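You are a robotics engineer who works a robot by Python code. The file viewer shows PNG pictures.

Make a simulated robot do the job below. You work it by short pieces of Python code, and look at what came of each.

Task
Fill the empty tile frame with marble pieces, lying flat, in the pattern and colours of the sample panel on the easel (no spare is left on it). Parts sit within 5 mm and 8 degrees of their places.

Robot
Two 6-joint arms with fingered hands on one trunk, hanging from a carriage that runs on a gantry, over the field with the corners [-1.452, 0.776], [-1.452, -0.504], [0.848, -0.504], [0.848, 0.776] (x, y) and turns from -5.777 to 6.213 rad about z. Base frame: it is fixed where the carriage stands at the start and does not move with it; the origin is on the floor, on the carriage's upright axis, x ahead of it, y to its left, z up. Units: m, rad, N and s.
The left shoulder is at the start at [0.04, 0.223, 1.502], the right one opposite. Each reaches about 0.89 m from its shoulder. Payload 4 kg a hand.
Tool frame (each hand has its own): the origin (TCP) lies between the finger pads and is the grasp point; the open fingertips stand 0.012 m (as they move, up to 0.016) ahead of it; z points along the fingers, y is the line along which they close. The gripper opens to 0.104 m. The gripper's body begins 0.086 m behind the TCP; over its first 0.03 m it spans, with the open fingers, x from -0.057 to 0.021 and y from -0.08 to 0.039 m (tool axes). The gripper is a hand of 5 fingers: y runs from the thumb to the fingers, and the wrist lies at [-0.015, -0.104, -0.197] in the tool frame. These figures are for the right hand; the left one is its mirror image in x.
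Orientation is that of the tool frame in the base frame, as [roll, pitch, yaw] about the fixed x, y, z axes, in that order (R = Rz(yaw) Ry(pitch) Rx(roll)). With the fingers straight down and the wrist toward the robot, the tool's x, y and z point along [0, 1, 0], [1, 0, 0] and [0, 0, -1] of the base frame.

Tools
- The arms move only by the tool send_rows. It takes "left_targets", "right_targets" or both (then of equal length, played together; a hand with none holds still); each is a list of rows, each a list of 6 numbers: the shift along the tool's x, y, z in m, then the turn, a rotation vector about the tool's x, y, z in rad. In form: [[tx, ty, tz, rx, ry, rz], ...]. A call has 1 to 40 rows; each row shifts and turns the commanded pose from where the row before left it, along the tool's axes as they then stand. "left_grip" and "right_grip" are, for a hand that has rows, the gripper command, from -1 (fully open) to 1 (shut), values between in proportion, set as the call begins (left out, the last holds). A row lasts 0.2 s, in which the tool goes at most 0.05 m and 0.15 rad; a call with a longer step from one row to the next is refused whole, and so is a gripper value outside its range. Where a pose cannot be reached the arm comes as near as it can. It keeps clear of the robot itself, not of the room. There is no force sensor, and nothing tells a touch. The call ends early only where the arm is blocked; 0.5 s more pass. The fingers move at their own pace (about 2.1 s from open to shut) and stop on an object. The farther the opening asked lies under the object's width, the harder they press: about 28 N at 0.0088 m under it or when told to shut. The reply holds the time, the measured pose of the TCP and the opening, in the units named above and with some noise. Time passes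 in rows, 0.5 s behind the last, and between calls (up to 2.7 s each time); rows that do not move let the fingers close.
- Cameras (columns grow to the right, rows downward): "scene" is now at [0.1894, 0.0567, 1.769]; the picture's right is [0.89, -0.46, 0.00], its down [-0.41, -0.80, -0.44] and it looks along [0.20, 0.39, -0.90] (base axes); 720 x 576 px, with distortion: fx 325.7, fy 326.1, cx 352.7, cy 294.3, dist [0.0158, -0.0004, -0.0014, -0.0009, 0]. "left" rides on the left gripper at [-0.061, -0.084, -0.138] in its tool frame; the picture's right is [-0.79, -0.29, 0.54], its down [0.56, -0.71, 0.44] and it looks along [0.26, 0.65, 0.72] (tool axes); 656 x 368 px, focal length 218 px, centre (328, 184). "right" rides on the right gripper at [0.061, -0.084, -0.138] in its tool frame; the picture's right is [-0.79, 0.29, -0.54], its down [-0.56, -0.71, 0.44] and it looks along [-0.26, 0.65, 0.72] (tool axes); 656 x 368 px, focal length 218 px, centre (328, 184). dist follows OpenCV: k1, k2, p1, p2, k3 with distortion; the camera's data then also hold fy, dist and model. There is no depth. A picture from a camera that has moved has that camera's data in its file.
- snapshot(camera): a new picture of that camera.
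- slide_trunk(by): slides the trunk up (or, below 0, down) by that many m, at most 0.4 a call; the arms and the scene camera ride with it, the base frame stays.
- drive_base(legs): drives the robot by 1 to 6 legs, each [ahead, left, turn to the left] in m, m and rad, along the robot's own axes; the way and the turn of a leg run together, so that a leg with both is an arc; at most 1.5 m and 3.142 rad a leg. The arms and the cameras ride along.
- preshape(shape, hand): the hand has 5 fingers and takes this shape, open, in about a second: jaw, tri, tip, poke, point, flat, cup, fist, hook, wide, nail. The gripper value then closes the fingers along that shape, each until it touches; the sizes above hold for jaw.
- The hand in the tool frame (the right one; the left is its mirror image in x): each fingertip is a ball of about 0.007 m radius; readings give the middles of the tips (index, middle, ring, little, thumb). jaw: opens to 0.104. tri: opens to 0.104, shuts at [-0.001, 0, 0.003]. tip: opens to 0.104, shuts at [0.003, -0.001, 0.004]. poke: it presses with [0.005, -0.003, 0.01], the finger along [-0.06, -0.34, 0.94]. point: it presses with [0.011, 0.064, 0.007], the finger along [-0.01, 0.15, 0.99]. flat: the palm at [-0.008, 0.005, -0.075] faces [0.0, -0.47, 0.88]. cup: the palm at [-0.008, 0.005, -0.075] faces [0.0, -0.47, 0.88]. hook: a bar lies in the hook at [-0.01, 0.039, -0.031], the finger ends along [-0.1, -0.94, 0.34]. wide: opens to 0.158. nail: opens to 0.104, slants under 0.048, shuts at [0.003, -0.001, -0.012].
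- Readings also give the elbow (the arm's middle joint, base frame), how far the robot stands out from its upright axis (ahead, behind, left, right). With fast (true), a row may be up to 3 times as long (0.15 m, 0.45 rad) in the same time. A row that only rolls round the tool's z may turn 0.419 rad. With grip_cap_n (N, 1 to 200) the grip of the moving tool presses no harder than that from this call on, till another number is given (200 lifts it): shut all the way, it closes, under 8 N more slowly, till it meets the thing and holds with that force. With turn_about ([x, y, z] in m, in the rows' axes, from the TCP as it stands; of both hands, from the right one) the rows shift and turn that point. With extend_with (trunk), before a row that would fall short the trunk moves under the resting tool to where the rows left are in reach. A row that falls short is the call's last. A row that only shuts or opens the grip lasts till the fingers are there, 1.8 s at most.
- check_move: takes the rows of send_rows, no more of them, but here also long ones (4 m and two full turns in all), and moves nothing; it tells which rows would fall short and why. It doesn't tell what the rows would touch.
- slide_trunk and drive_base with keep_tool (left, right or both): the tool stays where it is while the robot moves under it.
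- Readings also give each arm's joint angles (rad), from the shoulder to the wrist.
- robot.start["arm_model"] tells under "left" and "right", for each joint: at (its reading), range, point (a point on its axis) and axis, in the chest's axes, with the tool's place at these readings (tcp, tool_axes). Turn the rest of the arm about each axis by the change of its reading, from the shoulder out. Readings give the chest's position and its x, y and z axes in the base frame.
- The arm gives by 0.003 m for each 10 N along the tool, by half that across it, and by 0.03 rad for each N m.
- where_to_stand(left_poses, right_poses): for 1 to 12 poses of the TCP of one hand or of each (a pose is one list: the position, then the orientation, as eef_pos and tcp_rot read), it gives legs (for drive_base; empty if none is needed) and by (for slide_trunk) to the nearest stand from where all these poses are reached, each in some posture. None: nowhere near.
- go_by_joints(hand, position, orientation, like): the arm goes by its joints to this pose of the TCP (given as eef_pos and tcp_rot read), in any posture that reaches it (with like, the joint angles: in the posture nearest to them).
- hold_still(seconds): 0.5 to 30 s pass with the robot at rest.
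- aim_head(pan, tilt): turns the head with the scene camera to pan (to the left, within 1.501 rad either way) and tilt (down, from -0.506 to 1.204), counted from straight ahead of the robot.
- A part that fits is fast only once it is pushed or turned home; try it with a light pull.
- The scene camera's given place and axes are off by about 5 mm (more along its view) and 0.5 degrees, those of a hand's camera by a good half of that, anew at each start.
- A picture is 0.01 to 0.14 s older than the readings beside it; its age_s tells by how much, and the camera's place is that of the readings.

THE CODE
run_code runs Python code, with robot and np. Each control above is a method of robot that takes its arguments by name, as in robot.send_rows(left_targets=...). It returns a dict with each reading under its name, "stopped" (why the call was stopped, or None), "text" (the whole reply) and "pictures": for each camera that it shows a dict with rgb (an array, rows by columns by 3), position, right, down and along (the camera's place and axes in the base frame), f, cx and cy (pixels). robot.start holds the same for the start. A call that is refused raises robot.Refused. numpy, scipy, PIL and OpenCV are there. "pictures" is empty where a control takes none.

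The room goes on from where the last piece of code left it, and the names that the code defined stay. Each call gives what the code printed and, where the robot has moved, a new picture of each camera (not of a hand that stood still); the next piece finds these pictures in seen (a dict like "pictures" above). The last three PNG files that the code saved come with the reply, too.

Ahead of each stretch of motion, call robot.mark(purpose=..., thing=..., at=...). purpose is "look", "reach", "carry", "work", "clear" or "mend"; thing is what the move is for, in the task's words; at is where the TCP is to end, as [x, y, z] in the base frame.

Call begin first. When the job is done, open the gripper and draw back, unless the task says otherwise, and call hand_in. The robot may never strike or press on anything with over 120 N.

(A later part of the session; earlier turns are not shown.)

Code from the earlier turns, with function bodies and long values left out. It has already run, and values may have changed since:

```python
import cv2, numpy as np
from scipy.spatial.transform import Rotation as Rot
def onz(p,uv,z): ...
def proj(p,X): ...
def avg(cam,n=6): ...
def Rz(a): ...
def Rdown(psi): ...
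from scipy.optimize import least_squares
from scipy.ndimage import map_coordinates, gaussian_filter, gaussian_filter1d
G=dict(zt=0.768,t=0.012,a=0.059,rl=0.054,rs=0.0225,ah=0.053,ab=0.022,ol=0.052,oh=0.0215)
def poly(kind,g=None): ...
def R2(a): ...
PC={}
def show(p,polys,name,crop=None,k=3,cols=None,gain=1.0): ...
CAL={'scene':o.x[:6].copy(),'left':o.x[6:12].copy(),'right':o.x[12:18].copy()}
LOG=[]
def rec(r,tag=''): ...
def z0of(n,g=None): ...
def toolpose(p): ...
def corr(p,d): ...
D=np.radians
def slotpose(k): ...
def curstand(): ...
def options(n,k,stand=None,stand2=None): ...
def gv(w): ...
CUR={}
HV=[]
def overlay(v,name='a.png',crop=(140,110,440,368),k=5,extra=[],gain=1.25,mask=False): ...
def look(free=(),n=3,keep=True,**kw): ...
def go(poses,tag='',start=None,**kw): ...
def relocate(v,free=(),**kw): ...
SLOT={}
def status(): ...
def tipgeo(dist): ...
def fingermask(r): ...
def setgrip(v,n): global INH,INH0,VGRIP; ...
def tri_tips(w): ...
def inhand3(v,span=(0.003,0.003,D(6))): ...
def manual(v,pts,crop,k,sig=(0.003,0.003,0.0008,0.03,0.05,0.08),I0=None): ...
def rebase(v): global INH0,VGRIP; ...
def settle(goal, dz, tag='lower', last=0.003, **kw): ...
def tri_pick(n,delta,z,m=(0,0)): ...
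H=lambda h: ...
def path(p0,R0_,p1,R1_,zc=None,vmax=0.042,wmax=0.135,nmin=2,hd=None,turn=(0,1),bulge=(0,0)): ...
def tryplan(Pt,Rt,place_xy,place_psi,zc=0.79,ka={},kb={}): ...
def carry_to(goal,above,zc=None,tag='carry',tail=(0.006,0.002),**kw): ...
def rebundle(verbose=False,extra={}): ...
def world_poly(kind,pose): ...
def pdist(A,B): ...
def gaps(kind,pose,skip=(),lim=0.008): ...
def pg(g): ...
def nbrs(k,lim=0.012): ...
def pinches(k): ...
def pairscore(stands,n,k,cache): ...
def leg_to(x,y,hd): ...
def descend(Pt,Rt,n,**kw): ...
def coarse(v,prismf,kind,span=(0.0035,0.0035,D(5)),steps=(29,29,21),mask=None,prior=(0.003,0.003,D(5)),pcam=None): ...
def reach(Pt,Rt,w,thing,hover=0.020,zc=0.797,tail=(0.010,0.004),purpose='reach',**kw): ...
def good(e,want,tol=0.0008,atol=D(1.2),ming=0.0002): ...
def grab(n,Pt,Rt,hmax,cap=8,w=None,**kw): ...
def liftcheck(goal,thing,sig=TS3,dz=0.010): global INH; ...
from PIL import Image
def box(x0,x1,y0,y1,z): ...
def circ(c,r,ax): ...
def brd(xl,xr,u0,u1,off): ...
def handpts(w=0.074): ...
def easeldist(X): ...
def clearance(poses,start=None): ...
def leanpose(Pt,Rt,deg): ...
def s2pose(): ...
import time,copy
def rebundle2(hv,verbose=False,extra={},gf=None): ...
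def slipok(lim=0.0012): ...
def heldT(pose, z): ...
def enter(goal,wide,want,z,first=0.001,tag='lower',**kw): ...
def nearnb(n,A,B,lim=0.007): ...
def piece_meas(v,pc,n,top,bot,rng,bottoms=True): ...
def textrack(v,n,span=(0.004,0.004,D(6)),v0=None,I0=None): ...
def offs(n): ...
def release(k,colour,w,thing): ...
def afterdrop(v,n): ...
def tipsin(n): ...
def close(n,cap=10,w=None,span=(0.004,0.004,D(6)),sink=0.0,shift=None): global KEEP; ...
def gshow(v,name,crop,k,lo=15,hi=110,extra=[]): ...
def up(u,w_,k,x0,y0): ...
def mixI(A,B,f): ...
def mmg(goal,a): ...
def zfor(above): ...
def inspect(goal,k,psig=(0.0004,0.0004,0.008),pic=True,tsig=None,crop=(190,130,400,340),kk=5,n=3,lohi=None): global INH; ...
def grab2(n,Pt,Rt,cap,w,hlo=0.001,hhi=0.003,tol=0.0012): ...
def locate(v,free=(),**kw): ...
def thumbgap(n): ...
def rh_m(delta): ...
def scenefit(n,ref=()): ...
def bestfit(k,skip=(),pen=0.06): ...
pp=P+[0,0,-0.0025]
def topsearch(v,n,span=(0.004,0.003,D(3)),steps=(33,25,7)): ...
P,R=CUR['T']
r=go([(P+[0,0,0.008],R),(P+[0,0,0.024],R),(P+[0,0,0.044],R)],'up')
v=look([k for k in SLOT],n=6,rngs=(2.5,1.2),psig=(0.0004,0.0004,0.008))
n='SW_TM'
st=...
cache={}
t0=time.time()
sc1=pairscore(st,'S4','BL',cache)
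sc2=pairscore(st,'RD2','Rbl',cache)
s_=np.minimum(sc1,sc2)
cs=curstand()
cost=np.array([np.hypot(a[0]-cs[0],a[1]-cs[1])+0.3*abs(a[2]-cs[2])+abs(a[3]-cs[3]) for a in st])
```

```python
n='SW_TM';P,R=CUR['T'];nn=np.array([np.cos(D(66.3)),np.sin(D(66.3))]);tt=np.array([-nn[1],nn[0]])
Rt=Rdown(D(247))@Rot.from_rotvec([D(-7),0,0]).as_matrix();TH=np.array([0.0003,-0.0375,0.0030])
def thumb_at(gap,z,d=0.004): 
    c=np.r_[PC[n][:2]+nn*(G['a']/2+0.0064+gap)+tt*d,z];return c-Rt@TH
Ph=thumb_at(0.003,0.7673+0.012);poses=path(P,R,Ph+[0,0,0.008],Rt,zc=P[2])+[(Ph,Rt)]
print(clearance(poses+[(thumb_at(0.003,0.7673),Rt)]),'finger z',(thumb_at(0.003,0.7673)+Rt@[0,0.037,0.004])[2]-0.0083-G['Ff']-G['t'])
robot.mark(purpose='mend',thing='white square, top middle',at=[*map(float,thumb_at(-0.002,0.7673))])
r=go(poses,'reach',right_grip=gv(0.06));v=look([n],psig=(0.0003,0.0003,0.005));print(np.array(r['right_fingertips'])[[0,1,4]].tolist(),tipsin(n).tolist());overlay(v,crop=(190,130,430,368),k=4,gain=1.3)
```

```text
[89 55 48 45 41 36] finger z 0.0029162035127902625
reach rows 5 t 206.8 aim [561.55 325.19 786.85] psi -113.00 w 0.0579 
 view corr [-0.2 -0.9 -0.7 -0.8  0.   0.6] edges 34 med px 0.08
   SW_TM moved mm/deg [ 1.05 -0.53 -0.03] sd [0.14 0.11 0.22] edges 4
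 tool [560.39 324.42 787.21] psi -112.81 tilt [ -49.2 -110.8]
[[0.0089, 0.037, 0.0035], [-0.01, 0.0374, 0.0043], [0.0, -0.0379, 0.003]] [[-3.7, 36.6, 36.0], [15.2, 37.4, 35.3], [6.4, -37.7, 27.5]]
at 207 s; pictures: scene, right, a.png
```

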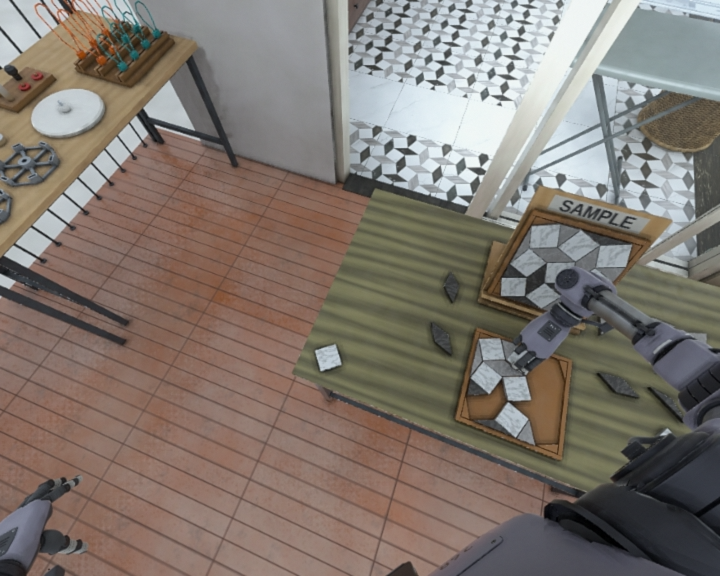

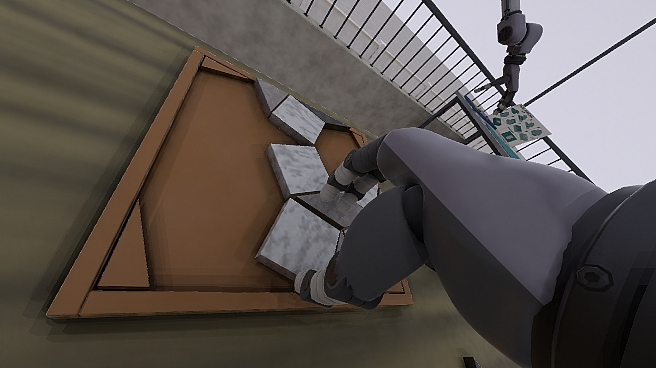

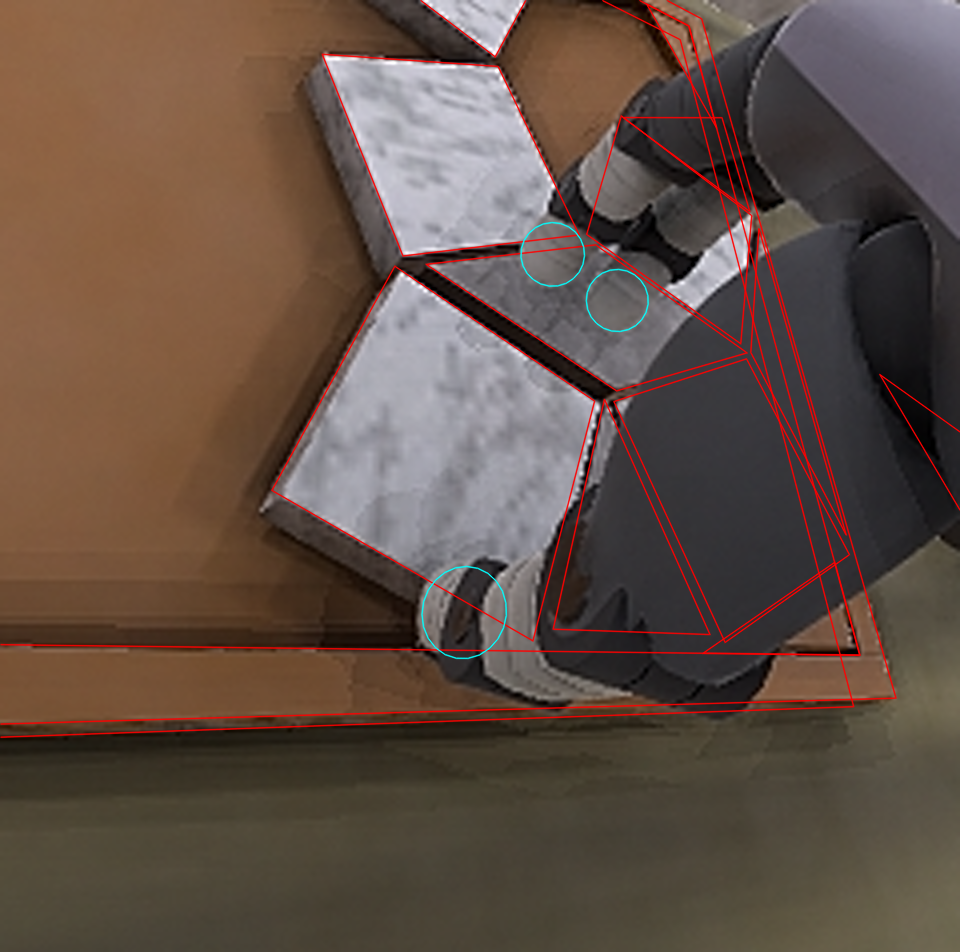

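```python
PC[n]-=np.array([1.05e-3,-0.53e-3,D(-0.03)])
r=go([(thumb_at(0.003,0.7673+0.004),Rt),(thumb_at(0.0025,0.7673,0.0035),Rt),(thumb_at(0.0,0.7673,0.004),Rt),(thumb_at(-0.0025,0.7673,0.0052),Rt)],'push')
v=look(skip=[n]);PC[n]=topsearch(v,n,span=(0.004,0.004,D(3)),steps=(27,27,7));relocate(v,[n],rngs=(1.0,),psig=(0.0004,0.0004,0.008));CUR['T']=toolpose(v['p']);print(offs(n),pg(gaps('S',PC[n],skip=[n])));bestfit('Ot');overlay(v,crop=(190,130,430,368),k=4,gain=1.3)
```

```text
push rows 4 t 207.9 aim [558.24 320.63 774.85] psi -113.00 w 0.0597 
 view corr [ 0.6  0.  -0.5 -0.4  0.5 -1.3] edges 30 med px 0.13
 tool [559.76 321.6  774.78] psi -112.91 tilt [ -40.6 -109.8]
  search SW_TM [ 1.54 -0.92  0.  ] score 0.95 58
 view corr [ 0.8  0.1 -0.5 -0.1  0.1 -1.6] edges 32 med px 0.12
   SW_TM moved mm/deg [-0.1   0.16  0.12] sd [0.12 0.11 0.23] edges 3
[ 3.34  0.56 -1.11] {'C': 3.8, 'At': 3.1, 'TL': 6.6, 'Rtl': 5.7, 'rim': 0.9}
 best pose in Ot [ 3.09 -0.68 -1.16] {'TM': 1.1, 'rim': 1.1, 'fill': 2.9}
at 208 s; pictures: scene, right, a.png
```

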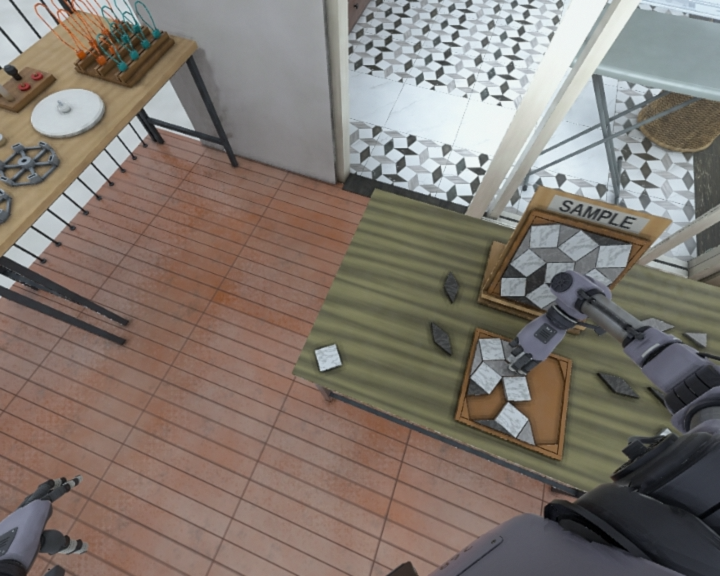

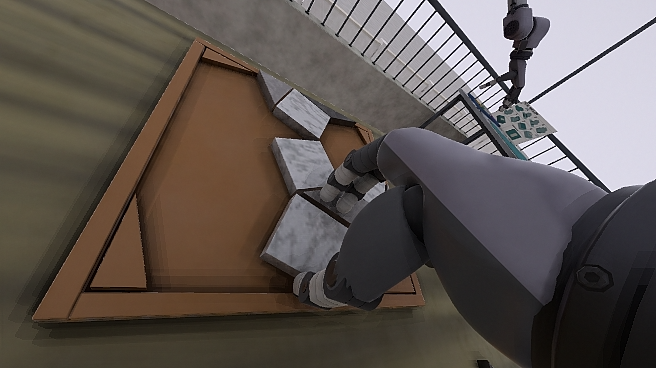

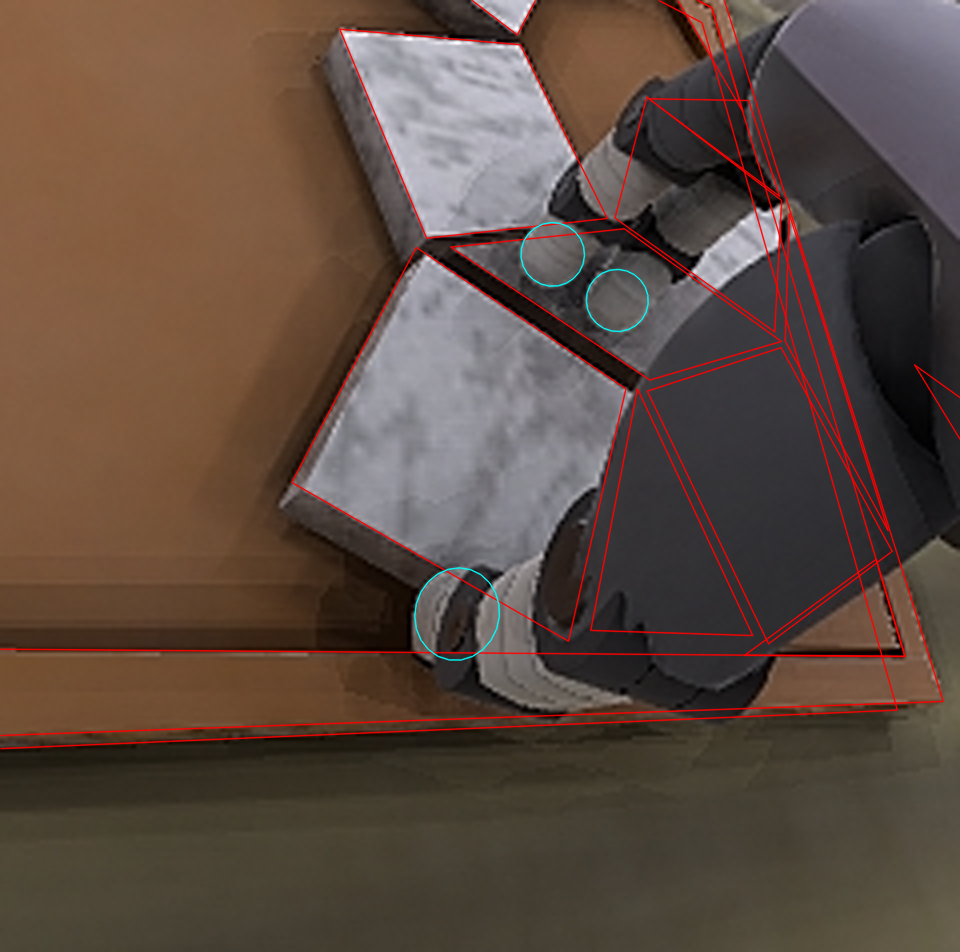

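```python
def textrack2(v0,pose0,v,n,span=(0.004,0.004,D(4))):
    pc0=corr(v0['p'],CAL['right']);pc=corr(v['p'],CAL['right']);L=poly(n[0])
    g=np.mgrid[-0.06:0.06:0.001,-0.06:0.06:0.001].reshape(2,-1).T;ok=np.ones(len(g),bool)
    for i in range(len(L)):
        t=L[(i+1)%len(L)]-L[i];q=np.array([t[1],-t[0]])/np.linalg.norm(t);ok&=(g-L[i])@q<-0.003
    X=g[ok];c=np.array(pose0);z=z0of(n)+G['t'];W=lambda p,e,X:proj(p,np.c_[X@R2(c[2]+e[2]).T+c[:2]+e[:2],np.full(len(X),z)])
    k=np.ones(len(X),bool)
    for vv,p in ((v0,pc0),(v,pc)):
        ii=np.round(W(p,np.zeros(3),X)).astype(int);fm=cv2.dilate(vv['mask'].astype(np.uint8),np.ones((7,7),np.uint8))>0
        k&=(ii[:,0]>5)&(ii[:,0]<650)&(ii[:,1]>5)&(ii[:,1]<362);k[k]=~fm[ii[k,1],ii[k,0]]
    X=X[k];d2=((X[:,None]-X[None,::4])**2).sum(2);B=np.exp(-d2/(2*0.004**2));B/=B.sum(1,keepdims=True)
    def norm(a):
        a=np.log(np.maximum(a,3));a=a-B@a[::4];a=a/(np.median(np.abs(a))*1.5+1e-6);return np.clip(a,-2.5,2.5)
    A0=gaussian_filter(v0['lum'],0.8);A1=gaussian_filter(v['lum'],0.8);a0=norm(map_coordinates(A0,W(pc0,np.zeros(3),X)[:,::-1].T,order=1))
    fun=lambda e:norm(map_coordinates(A1,W(pc,e,X)[:,::-1].T,order=1))-a0;U=np.array([1e-3,1e-3,D(1)])
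    gr=np.stack(np.meshgrid(*[np.linspace(-a,a,m) for a,m in zip(span,(11,11,5))],indexing='ij'),-1).reshape(-1,3);e0=gr[np.argmin([np.mean(fun(e)**2) for e in gr])]
    o=least_squares(lambda x:fun(e0+x*U),np.zeros(3),loss='soft_l1',f_scale=0.5,jac=lambda x:np.array([(fun(e0+(x+d*0.05)*U)-fun(e0+(x-d*0.05)*U))/0.1 for d in np.eye(3)]).T)
    e=e0+o.x*U;print('  veining',n,np.round(e/U,2),'rms %.2f'%np.sqrt(np.mean(fun(e)**2)),'n',len(X));return c+e
VTM=HV[-3];PTM=mmg(slotpose('TM'),(1.9,1.33,-1.22));PTM[2]+=np.round((PC[n][2]-PTM[2])/(np.pi/2))*np.pi/2
PC[n]=textrack2(VTM,PTM,v,n);print(offs(n),tipsin(n).tolist())
P,R=CUR['T'];d=np.r_[-nn*0.0023+tt*0.0006,0]
r=go([(P+d*0.5,R),(P+d,R)],'push')
v=look(skip=[n]);PC[n]=textrack2(VTM,PTM,v,n);print(offs(n),pg(gaps('S',PC[n],skip=[n])),tipsin(n).tolist());bestfit('Ot');overlay(v,crop=(190,130,430,368),k=4,gain=1.3)
```

```text
veining SW_TM [-0.2   0.05  0.04] rms 0.45 n 1982
[ 1.7   1.38 -1.18] [[-5.5, 39.4, 23.6], [13.4, 40.2, 22.7], [3.5, -35.5, 14.7]]
push rows 2 t 208.3 aim [558.24 319.83 774.85] psi -112.88 w 0.0597 
 view corr [ 0.5  0.1 -0.4 -0.1  1.3 -1.2] edges 30 med px 0.10
 tool [559.79 321.61 774.73] psi -112.95 tilt [ -42.  -110.7]
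  veining SW_TM [-0.05  0.04 -0.1 ] rms 0.45 n 1972
[ 1.85  1.37 -1.32] {'C': 4.0, 'At': 1.3, 'TL': 5.2, 'Rtl': 5.7, 'rim': 0.1} [[-5.5, 39.5, 23.5], [13.4, 40.3, 22.7], [3.6, -35.3, 14.5]]
 best pose in Ot [ 3.15 -0.69 -1.3 ] {'TM': 1.0, 'rim': 1.0, 'fill': 2.9}
at 208 s; pictures: scene, a.png
```

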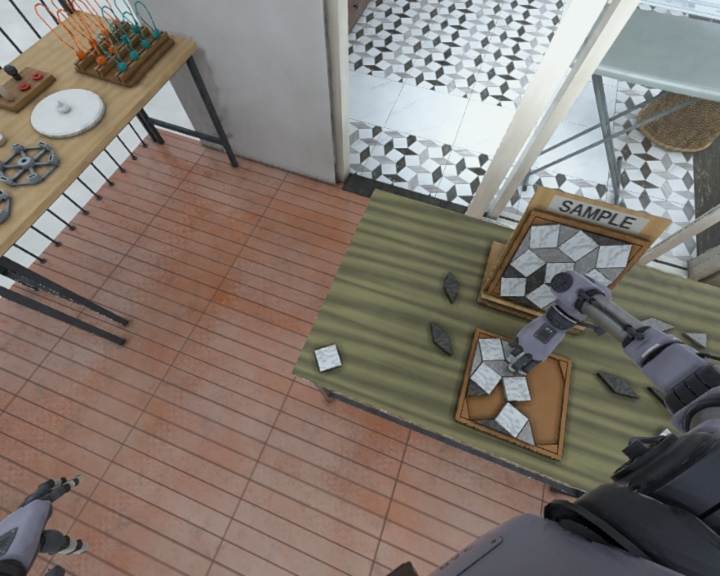

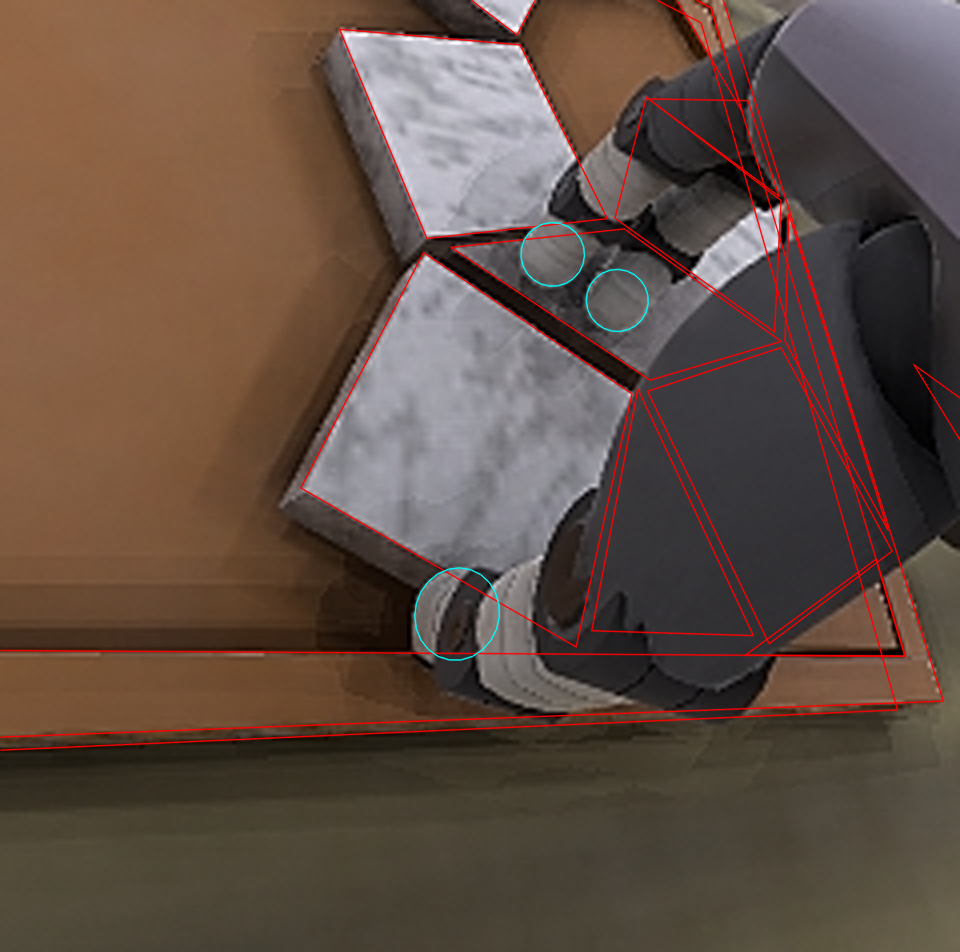

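```python
print([(t,r_['clock'],r_['right_eef_pos']) for t,r_ in LOG[-4:]])
v=look(skip=[n],keep=False)
r=rec(robot.hold_still(seconds=0.5),'hold');print(r['clock'],r['right_eef_pos'])
v=look(skip=[n]);PC[n]=textrack2(VTM,PTM,v,n);print(offs(n),tipsin(n).tolist())
```

```text
[('up', 205.3, [0.5269, 0.2821, 0.8163]), ('reach', 206.8, [0.5601, 0.3237, 0.7864]), ('push', 207.9, [0.5614, 0.321, 0.7744]), ('push', 208.3, [0.5615, 0.321, 0.7743])]
 view corr [ 0.5  0.1 -0.4 -0.1  1.3 -1.2] edges 30 med px 0.09
 tool [559.79 321.6  774.72] psi -112.94 tilt [ -41.9 -110.7]
208.8 [0.5616, 0.3213, 0.7747]
 view corr [ 0.3 -0.  -0.2 -0.2  1.5 -1.3] edges 30 med px 0.12
 tool [559.88 321.65 774.96] psi -112.95 tilt [ -41.8 -109.7]
  veining SW_TM [-0.03 -0.13  0.06] rms 0.46 n 1977
[ 1.87  1.2  -1.16] [[-5.4, 39.3, 23.7], [13.5, 40.0, 22.9], [3.5, -35.6, 14.8]]
at 209 s; pictures: scene
```

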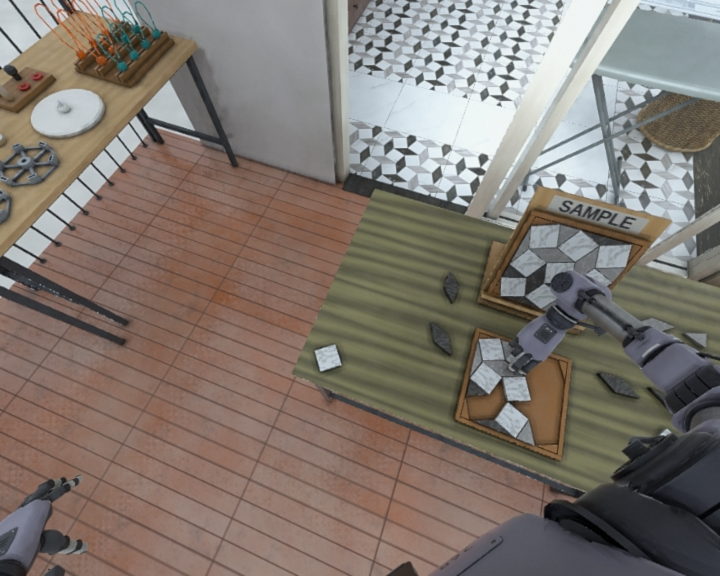

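```python
for t,r_ in LOG[-4:]: print(t,r_['right_joint angles'],r_['right_grip_width'],np.array(r_['right_fingertips'])[[0,1,4]].tolist(),r_['chest position'])
print(LOG[-2][1]['text'][-600:])
ims=[]
for vv in (HV[-4],HV[-3],HV[-1]):
    ims.append(cv2.resize(np.clip(np.asarray(vv['p']['rgb'])[160:325,280:390]*1.6,0,255).astype(np.uint8),None,fx=5,fy=5,interpolation=cv2.INTER_CUBIC));print(np.round(toolpose(vv['p'])[0]*1000,1))
im=np.hstack(ims)
for y in range(0,im.shape[0],50): im[y,::4]=(255,255,0)
Image.fromarray(im).save('b.png')
```

```text
reach [-0.367, 0.955, 0.0, 1.312, 1.696, -1.534, -2.293] 0.0579 [[0.0089, 0.037, 0.0035], [-0.01, 0.0374, 0.0043], [0.0, -0.0379, 0.003]] [0.3551, -0.1794, 1.3619]
push [-0.333, 0.911, 0.0, 1.279, 1.641, -1.55, -2.302] 0.0597 [[0.0089, 0.037, 0.0035], [-0.01, 0.0374, 0.0043], [0.0009, -0.0385, 0.0035]] [0.3552, -0.1794, 1.3619]
push [-0.333, 0.911, 0.0, 1.278, 1.642, -1.55, -2.302] 0.0597 [[0.0089, 0.037, 0.0035], [-0.01, 0.0374, 0.0043], [0.0009, -0.0385, 0.0035]] [0.3553, -0.1792, 1.3619]
hold [-0.335, 0.911, 0.0, 1.281, 1.642, -1.548, -2.3] 0.0617 [[0.0089, 0.037, 0.0035], [-0.01, 0.0374, 0.0043], [0.0009, -0.0385, 0.0035]] [0.3554, -0.1791, 1.362]
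.0089, 0.037, 0.0035], [-0.01, 0.0374, 0.0043], [-0.0262, -0.0067, -0.0553], [-0.0425, -0.0105, -0.062], [0.0009, -0.0385, 0.0035]]
right_joint angles: [-0.333, 0.911, 0.0, 1.278, 1.642, -1.55, -2.302]
right_elbow: [0.6707, 0.1971, 1.1547]
right joints allow a turn about the tool's z of: [2.094, -1.047]
trunk travel left (down, up): [-0.535, 0.265]
robot x, y, heading: [0.3579, -0.1807, 2.439]
stands out: [0.43, 0.104, 0.612, 0.688]
chest position: [0.3553, -0.1792, 1.3619]
chest axes: [[-0.7655, 0.6435, 0.0], [-0.6435, -0.7655, -0.0004], [-0.0002, -0.0003, 1.0]]
head pan, tilt: [-0.497, 1.15]
[560.4 324.4 787.2]
[559.7 321.7 774.8]
[559.9 321.7 775. ]
at 209 s; pictures: b.png
```

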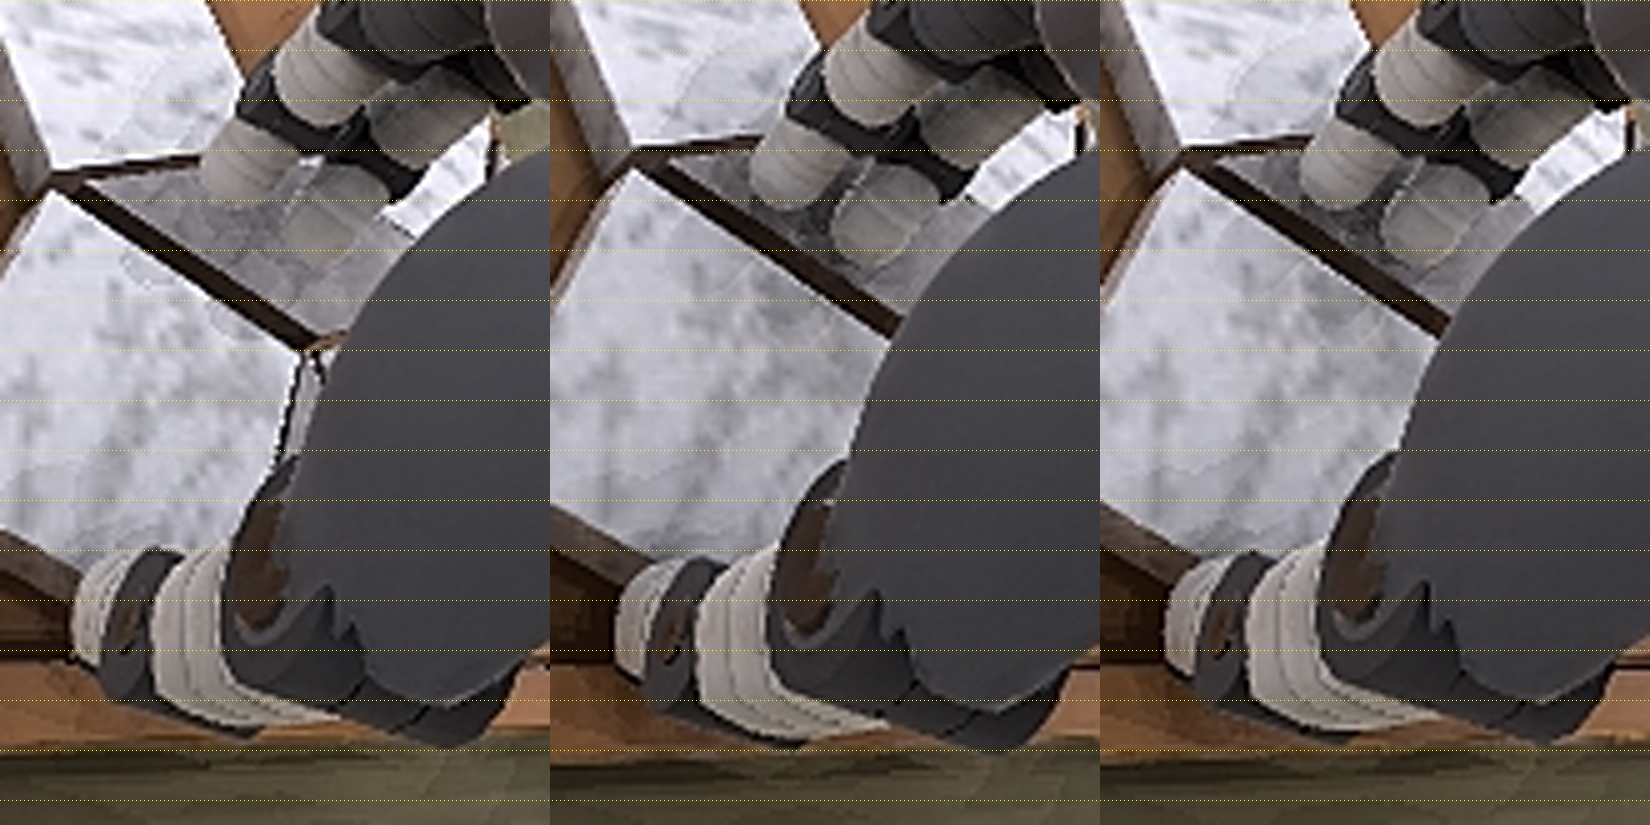

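```python
P,R=CUR['T']
r=go([(P-d+[0,0,0.0003],R),(P-d+[0,0,0.0016],R)],'ease')
v=look(skip=[n]);PC[n]=textrack2(VTM,PTM,v,n);print(offs(n),pg(gaps('S',PC[n],skip=[n])),tipsin(n).tolist(),r['right_grip_width'],r['right_fingertips'][4]);overlay(v,crop=(190,130,430,368),k=4,gain=1.3)
```

```text
ease rows 2 t 209.7 aim [561.35 323.52 776.56] psi -112.95 w 0.0592 
 view corr [-0.7 -0.9  0.3 -1.   1.2 -0.7] edges 29 med px 0.12
 tool [560.06 320.84 776.13] psi -112.93 tilt [ -43.7 -114.2]
  veining SW_TM [-1.19 -3.25  0.22] rms 0.51 n 1911
[ 0.71 -1.92 -1.  ] {'C': 0.7, 'At': 1.7, 'TL': 4.4, 'Rtl': 2.4, 'rim': 3.5} [[-5.6, 36.6, 25.1], [13.3, 37.3, 24.2], [3.6, -36.5, 16.3]] 0.0592 [0.0004, -0.0367, 0.0032]
at 210 s; pictures: scene, a.png
```

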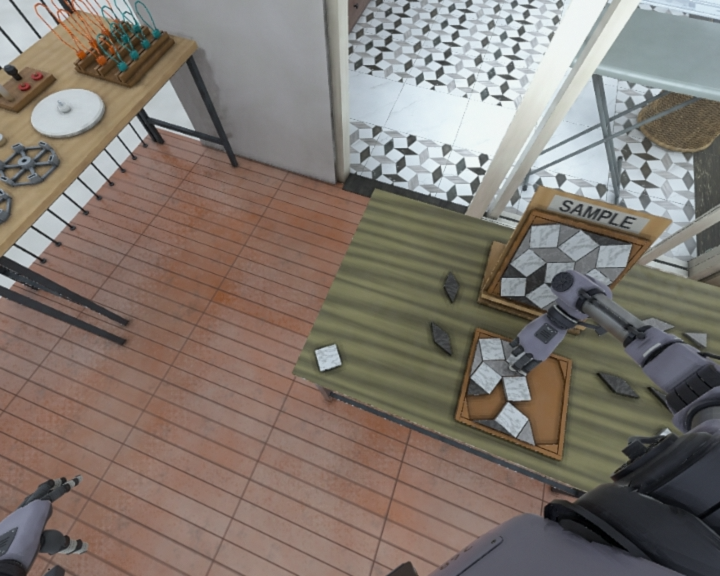

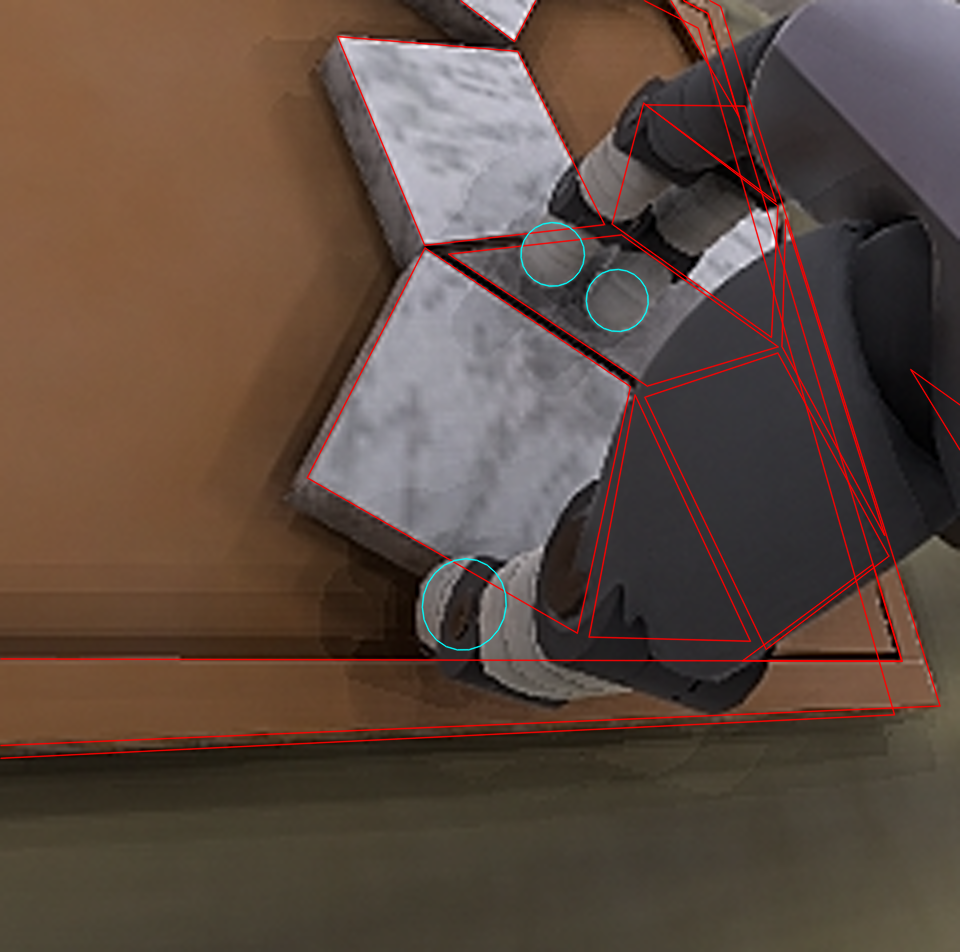

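```python
P,R=CUR['T'];robot.mark(purpose='clear',thing='white square, top middle',at=[float(P[0]),float(P[1]),0.805])
r=go([(P+[0.0005,0.001,0.006],R),(P+[0.0005,0.001,0.018],Rdown(D(246))@Rot.from_rotvec([D(-4),0,0]).as_matrix()),(P+[0,0,0.030],Rdown(D(243)))],'up',right_grip=gv(0.074))
v=look(['SW_TM','SW_C','RG_Rtl'],psig=(0.0003,0.0003,0.006),rngs=(2,1));status()
ps=avg('scene',2);pcs=corr(ps,CAL['scene'])
print('other table legs',onz(pcs,np.array([[125.,340.],[128,322],[235,165]]),0.0),'top',onz(pcs,np.array([[0.,262.],[197,42]]),0.75),'our table corner',onz(pcs,np.array([[293.,375.],[590,490]]),G['zt']))
st=[(x,y,D(h),z) for x in np.arange(0.16,0.40,0.02) for y in (-0.30,-0.28,-0.26,-0.24,-0.22) for h in (135,140,145) for z in (1.362,)]
cache={};sc1=pairscore(st,'S4','BL',cache);sc2=pairscore(st,'RD2','Rbl',cache);s_=np.minimum(sc1,sc2);cs=curstand()
cost=np.array([np.hypot(a[0]-cs[0],a[1]-cs[1])+0.3*abs(a[2]-cs[2]) for a in st])
for i in np.argsort(-(s_-0.4*cost))[:6]:print(np.round([st[i][0],st[i][1],np.degrees(st[i][2]),st[i][3]],3),round(sc1[i],2),round(sc2[i],2),round(cost[i],2),options('S4','BL',st[i])[:1],options('RD2','Rbl',st[i])[:3])
```

```text
up rows 3 t 210.7 aim [560.06 320.84 806.13] psi -117.00 w 0.0748 
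 view corr [-0.1 -0.5 -0.2  0.6  0.   1. ] edges 46 med px 0.11
   SW_TM moved mm/deg [-0.18  0.16  0.11] sd [0.11 0.1  0.21] edges 4
   SW_C moved mm/deg [ 0.09  0.03 -0.04] sd [0.11 0.12 0.23] edges 4
   RG_Rtl moved mm/deg [ 0.06 -0.03 -0.  ] sd [0.21 0.14 0.24] edges 3
 tool [558.68 320.48 807.04] psi -117.00 tilt [1.7 1.5]
   SW_C [ 0.35 -0.22  0.18]
   AG_Ab [ 1.3  -1.47 -0.03]
   SW_BM [ 0.85 -1.4  -0.45]
   AG_At [ 0.93 -1.27 -0.27]
   AD_Al [ 1.34 -0.4   1.2 ]
   SW_TM [ 0.53 -1.76 -0.89]
   SW_ML [ 0.13 -1.43 -0.01]
   OD_Ob [ 0.91 -0.18 -0.09]
   OG_Ol [-1.54 -0.65  0.08]
   SW_TL [-0.89  0.66  0.12]
   RG_Rtl [-3.68 -0.58 -0.42]
scene pos sd [0. 0. 0.] along sd [0. 0. 0.] t None
other table legs [[-1.0394  0.0027  0.    ]
 [-1.0849  0.089   0.    ]
 [-1.0976  1.2484  0.    ]] top [[-0.9604  0.0655  0.75  ]
 [-0.9926  1.232   0.75  ]] our table corner [[0.0072 0.071  0.7445]
 [0.7672 0.0791 0.7445]]
[  0.32   -0.3   140.      1.362] 0.51 0.51 0.13 [(16.0, 0.0, 0.0, 219.0, 202.0, 0.23, 0.39, -1.41, -0.69)] [(46.0, 67.5, 180.0, 24.0, -23.0, 0.41, 0.13, -1.57, -1.88), (46.0, 112.5, 180.0, 69.0, 22.0, 0.48, 0.45, -1.12, -1.55), (46.0, 247.5, 180.0, 204.0, 157.0, 0.76, 0.21, -1.24, -0.14)]
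[  0.38   -0.3   145.      1.362] 0.5 0.51 0.15 [(16.0, 0.0, 0.0, 219.0, 202.0, 0.24, 0.37, -1.34, -0.61)] [(46.0, 67.5, 180.0, 24.0, -23.0, 0.4, 0.07, -1.6, -1.93), (46.0, 112.5, 180.0, 69.0, 22.0, 0.45, 0.37, -1.18, -1.63), (46.0, 247.5, 180.0, 204.0, 157.0, 0.83, 0.18, -1.18, -0.08)]
[  0.34   -0.3   140.      1.362] 0.49 0.51 0.12 [(16.0, 0.0, 0.0, 219.0, 202.0, 0.2, 0.43, -1.39, -0.71)] [(46.0, 67.5, 180.0, 24.0, -23.0, 0.38, 0.09, -1.57, -1.91), (46.0, 112.5, 180.0, 69.0, 22.0, 0.44, 0.42, -1.13, -1.58), (46.0, 247.5, 180.0, 204.0, 157.0, 0.75, 0.22, -1.25, -0.11)]
[  0.26   -0.3   135.      1.362] 0.52 0.51 0.18 [(16.0, 0.0, 0.0, 219.0, 202.0, 0.23, 0.44, -1.48, -0.81)] [(46.0, 67.5, 180.0, 24.0, -23.0, 0.43, 0.19, -1.52, -1.82), (46.0, 112.5, 180.0, 69.0, 22.0, 0.51, 0.54, -1.06, -1.46), (46.0, 247.5, 180.0, 204.0, 157.0, 0.69, 0.27, -1.32, -0.31)]
[  0.24   -0.3   135.      1.362] 0.53 0.51 0.19 [(16.0, 0.0, 0.0, 219.0, 202.0, 0.27, 0.42, -1.5, -0.81)] [(46.0, 67.5, 180.0, 24.0, -23.0, 0.47, 0.23, -1.51, -1.78), (46.0, 112.5, 180.0, 69.0, 22.0, 0.55, 0.56, -1.04, -1.42), (46.0, 247.5, 180.0, 204.0, 157.0, 0.69, 0.16, -1.32, -0.37)]
[  0.22   -0.3   135.      1.362] 0.5 0.51 0.21 [(16.0, 0.0, 0.0, 219.0, 202.0, 0.3, 0.4, -1.5, -0.82)] [(46.0, 67.5, 180.0, 24.0, -23.0, 0.5, 0.23, -1.5, -1.74), (46.0, 112.5, 180.0, 69.0, 22.0, 0.59, 0.51, -1.02, -1.38), (46.0, 292.5, 180.0, 249.0, 202.0, 0.33, 0.55, -1.68, -1.02)]
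at 211 s; pictures: scene, right
```

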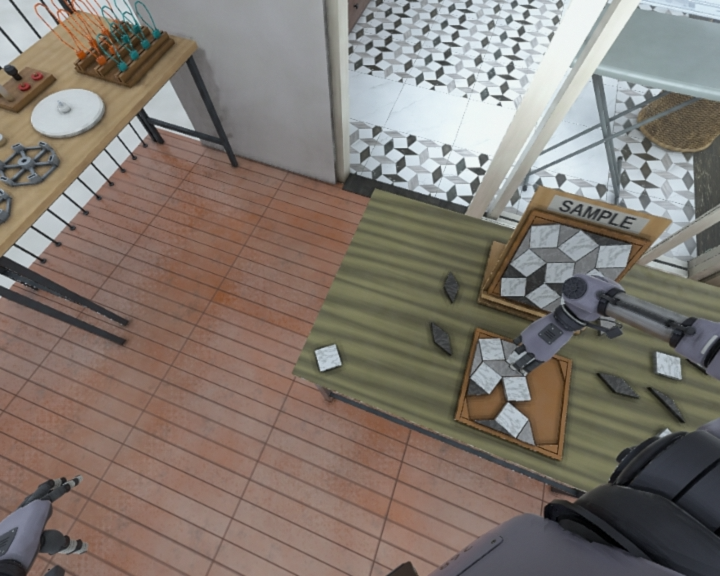

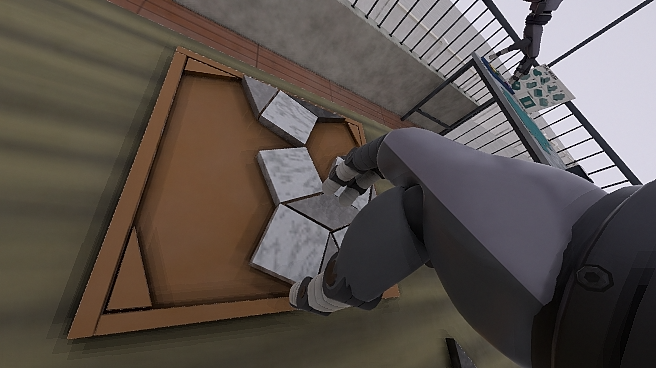

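```python
pc=corr(v['p'],CAL['right'])
print('foot',onz(pc,np.array([[400.,118.],[470,150]]),0.0),'top',onz(pc,np.array([[474.,55.],[535,166]]),0.75),'wall foot',onz(pc,np.array([[180.,0.],[400,125]]),0.0))
show(pc,[],'b.png',crop=(380,0,656,200),k=4,gain=1.3)
for s__ in [(0.28,-0.29,D(140),1.362),(0.26,-0.28,D(140),1.362),(0.24,-0.27,D(140),1.362)]: print(s__,options('S4','BL',s__)[:2],[o for o in options('RD2','Rbl',s__) if o[1]>200][:2])
```

```text
foot [[-1.0488 -1.2296  0.    ]
 [-2.5781 -1.3017  0.    ]] top [[-1.1854 -1.3657  0.75  ]
 [-0.8007 -0.1286  0.75  ]] wall foot [[ 0.9154 -1.3039  0.    ]
 [-1.0058 -1.1144  0.    ]]
(0.28, -0.29, np.float64(2.443460952792061), 1.362) [(16.0, 0.0, 0.0, 219.0, 202.0, 0.27, 0.29, -1.45, -0.64), (106.0, 0.0, 90.0, 309.0, 202.0, 0.07, 0.29, -1.84, -0.64)] [(46.0, 292.5, 180.0, 249.0, 202.0, 0.3, 0.37, -1.71, -0.81), (134.0, 292.5, 0.0, 69.0, 202.0, 0.54, 0.37, -1.1, -0.81)]
(0.26, -0.28, np.float64(2.443460952792061), 1.362) [(16.0, 0.0, 0.0, 219.0, 202.0, 0.29, 0.23, -1.45, -0.62), (106.0, 0.0, 90.0, 309.0, 202.0, 0.07, 0.23, -1.93, -0.62)] [(46.0, 247.5, 180.0, 204.0, 157.0, 0.85, 0.12, -1.16, 0.39), (46.0, 292.5, 180.0, 249.0, 202.0, 0.3, 0.32, -1.7, -0.81)]
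(0.24, -0.27, np.float64(2.443460952792061), 1.362) [(16.0, 0.0, 0.0, 219.0, 202.0, 0.31, 0.18, -1.45, -0.62), (196.0, 180.0, 180.0, 219.0, 22.0, 0.31, 0.41, -1.45, -1.48)] [(46.0, 247.5, 180.0, 204.0, 157.0, 0.89, 0.08, -1.12, 0.42), (46.0, 292.5, 180.0, 249.0, 202.0, 0.32, 0.28, -1.69, -0.81)]
at 211 s; pictures: b.png
```

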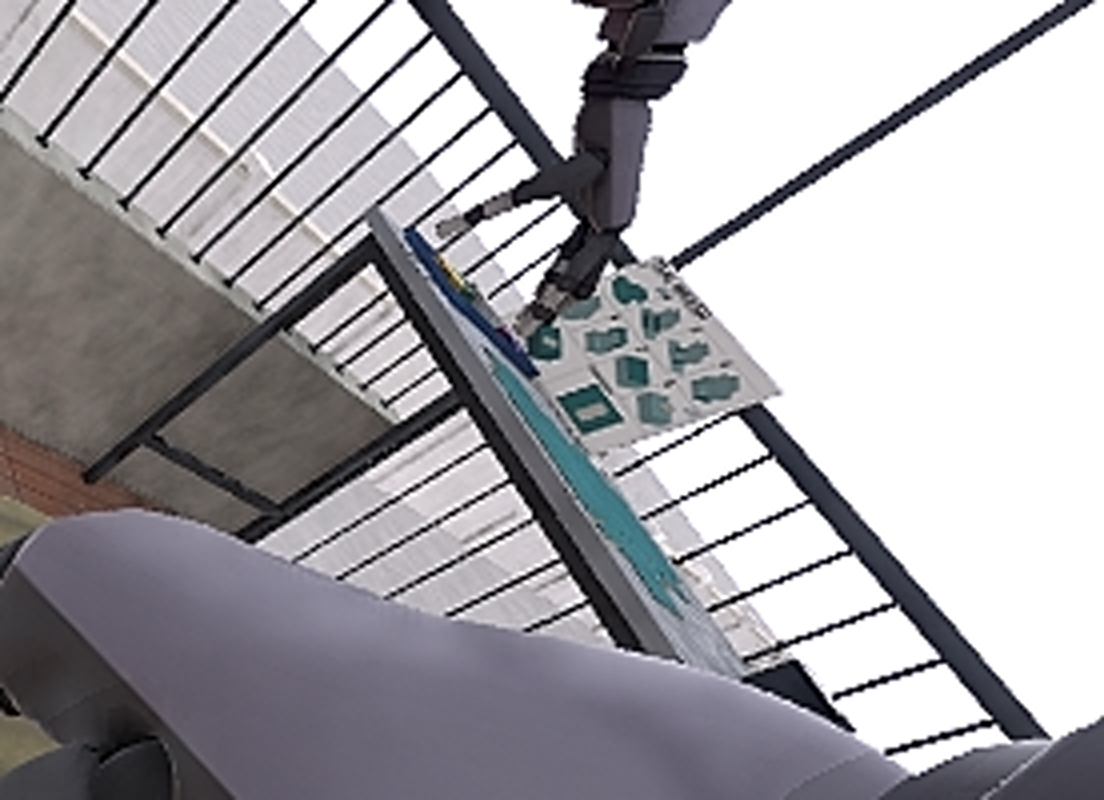

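```python
n='S4';Pt,Rt=tri_pick(n,0,H(0.003));robot.mark(purpose='reach',thing='white square for the bottom left corner',at=[*map(float,Pt)])
leg=leg_to(0.28,-0.29,D(140));print(leg)
r=rec(robot.drive_base(legs=[leg]),'drive');print(r['stopped'],r['clock'],r['robot x, y, heading'] if 'robot x, y, heading' in r else '',curstand())
v=look(vsig=(0.003,0.005),rngs=(5,2))
Q=tryplan(Pt,Rt,slotpose('BL'),D(202.5))
```

```text
[-0.01360966803123937, 0.13313267117168243, 0.0008956471070855621]
None 212.5 [0.2757, -0.286, 2.444] (np.float64(0.2804), np.float64(-0.2903), np.float64(2.4426418542954687), np.float64(1.362))
 view corr [ 0.5 -1.4  1.5 -4.1  0.7 -0.6] edges 41 med px 0.11
 tool [483.19 210.21 806.45] psi -116.98 tilt [-2.3  1.7]
 rows 14 14 margin 0.27 0.19 err 0.0000 q5 [-1.56 -0.54] step 0.35 pick q [ 0.15  0.08  0.    1.4   0.72 -1.45 -1.43]
at 212 s; pictures: scene, right, left
```

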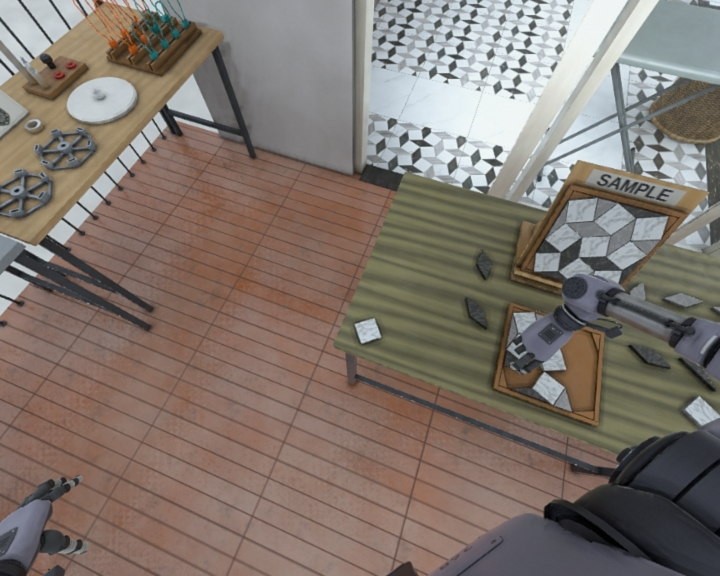

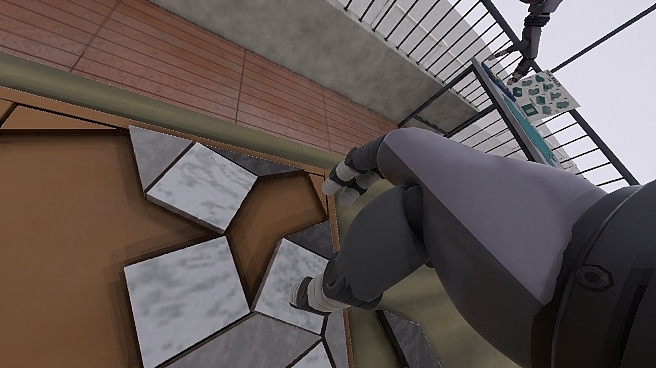

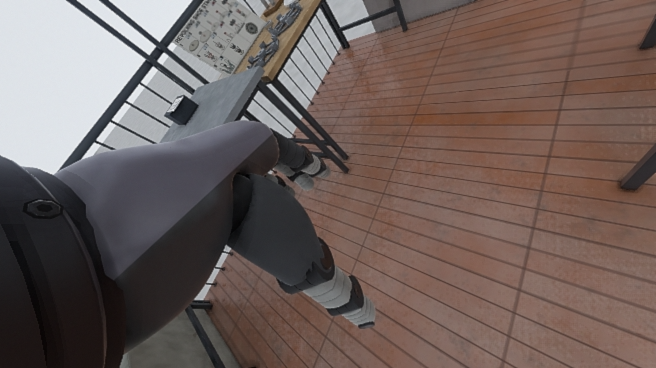

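```python
relocate(v,['AD_Al','OD_Ob','SW_ML','SW_BM','SW_C','AG_Ab'],rngs=(1.5,),psig=(0.0003,0.0003,0.006),vsig=(0.003,0.005));CUR['T']=toolpose(v['p']);bf=bestfit('BL')
r=reach(Pt,Rt,0.074,'white square for the bottom left corner')
v=look([n]);overlay(v,crop=(190,130,430,368),k=4,gain=1.2)
```

```text
view corr [ 0.4 -1.3  1.4 -3.7  1.4 -0.7] edges 41 med px 0.07
   AD_Al moved mm/deg [-0.08 -0.27 -0.06] sd [0.2  0.17 0.31] edges 3
   OD_Ob moved mm/deg [-0.13 -0.09 -0.11] sd [0.27 0.16 0.26] edges 3
   SW_ML moved mm/deg [ 0.14  0.3  -0.04] sd [0.11 0.11 0.2 ] edges 4
   SW_BM moved mm/deg [ 0.    0.02 -0.02] sd [0.13 0.1  0.18] edges 4
   SW_C moved mm/deg [-0.01  0.01 -0.12] sd [0.12 0.1  0.13] edges 4
   AG_Ab moved mm/deg [ 0.05  0.21 -0.04] sd [0.15 0.12 0.19] edges 3
 best pose in BL [ 1.27 -0.23 -0.1 ] {'BM': 2.3, 'Al': 1.3, 'ML': 2.0, 'Ob': 1.6, 'rim': 1.6, 'fill': 2.6}
 sim margin 0.28 q5 [-1.58 -1.23] max step 0.14
reach rows 14 t 215.7 aim [ 77.8  145.05 779.13] psi -141.32 w 0.0749 
 view corr [ 0. -0. -0. -0. -0.  0.] edges 3 med px 0.05
   S4 moved mm/deg [0.34 0.01 0.08] sd [0.85 0.86 0.29] edges 3
 tool [ 77.65 144.66 779.  ] psi -141.09 tilt [-0.5 -0.6]
at 216 s; pictures: scene, right, a.png
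```

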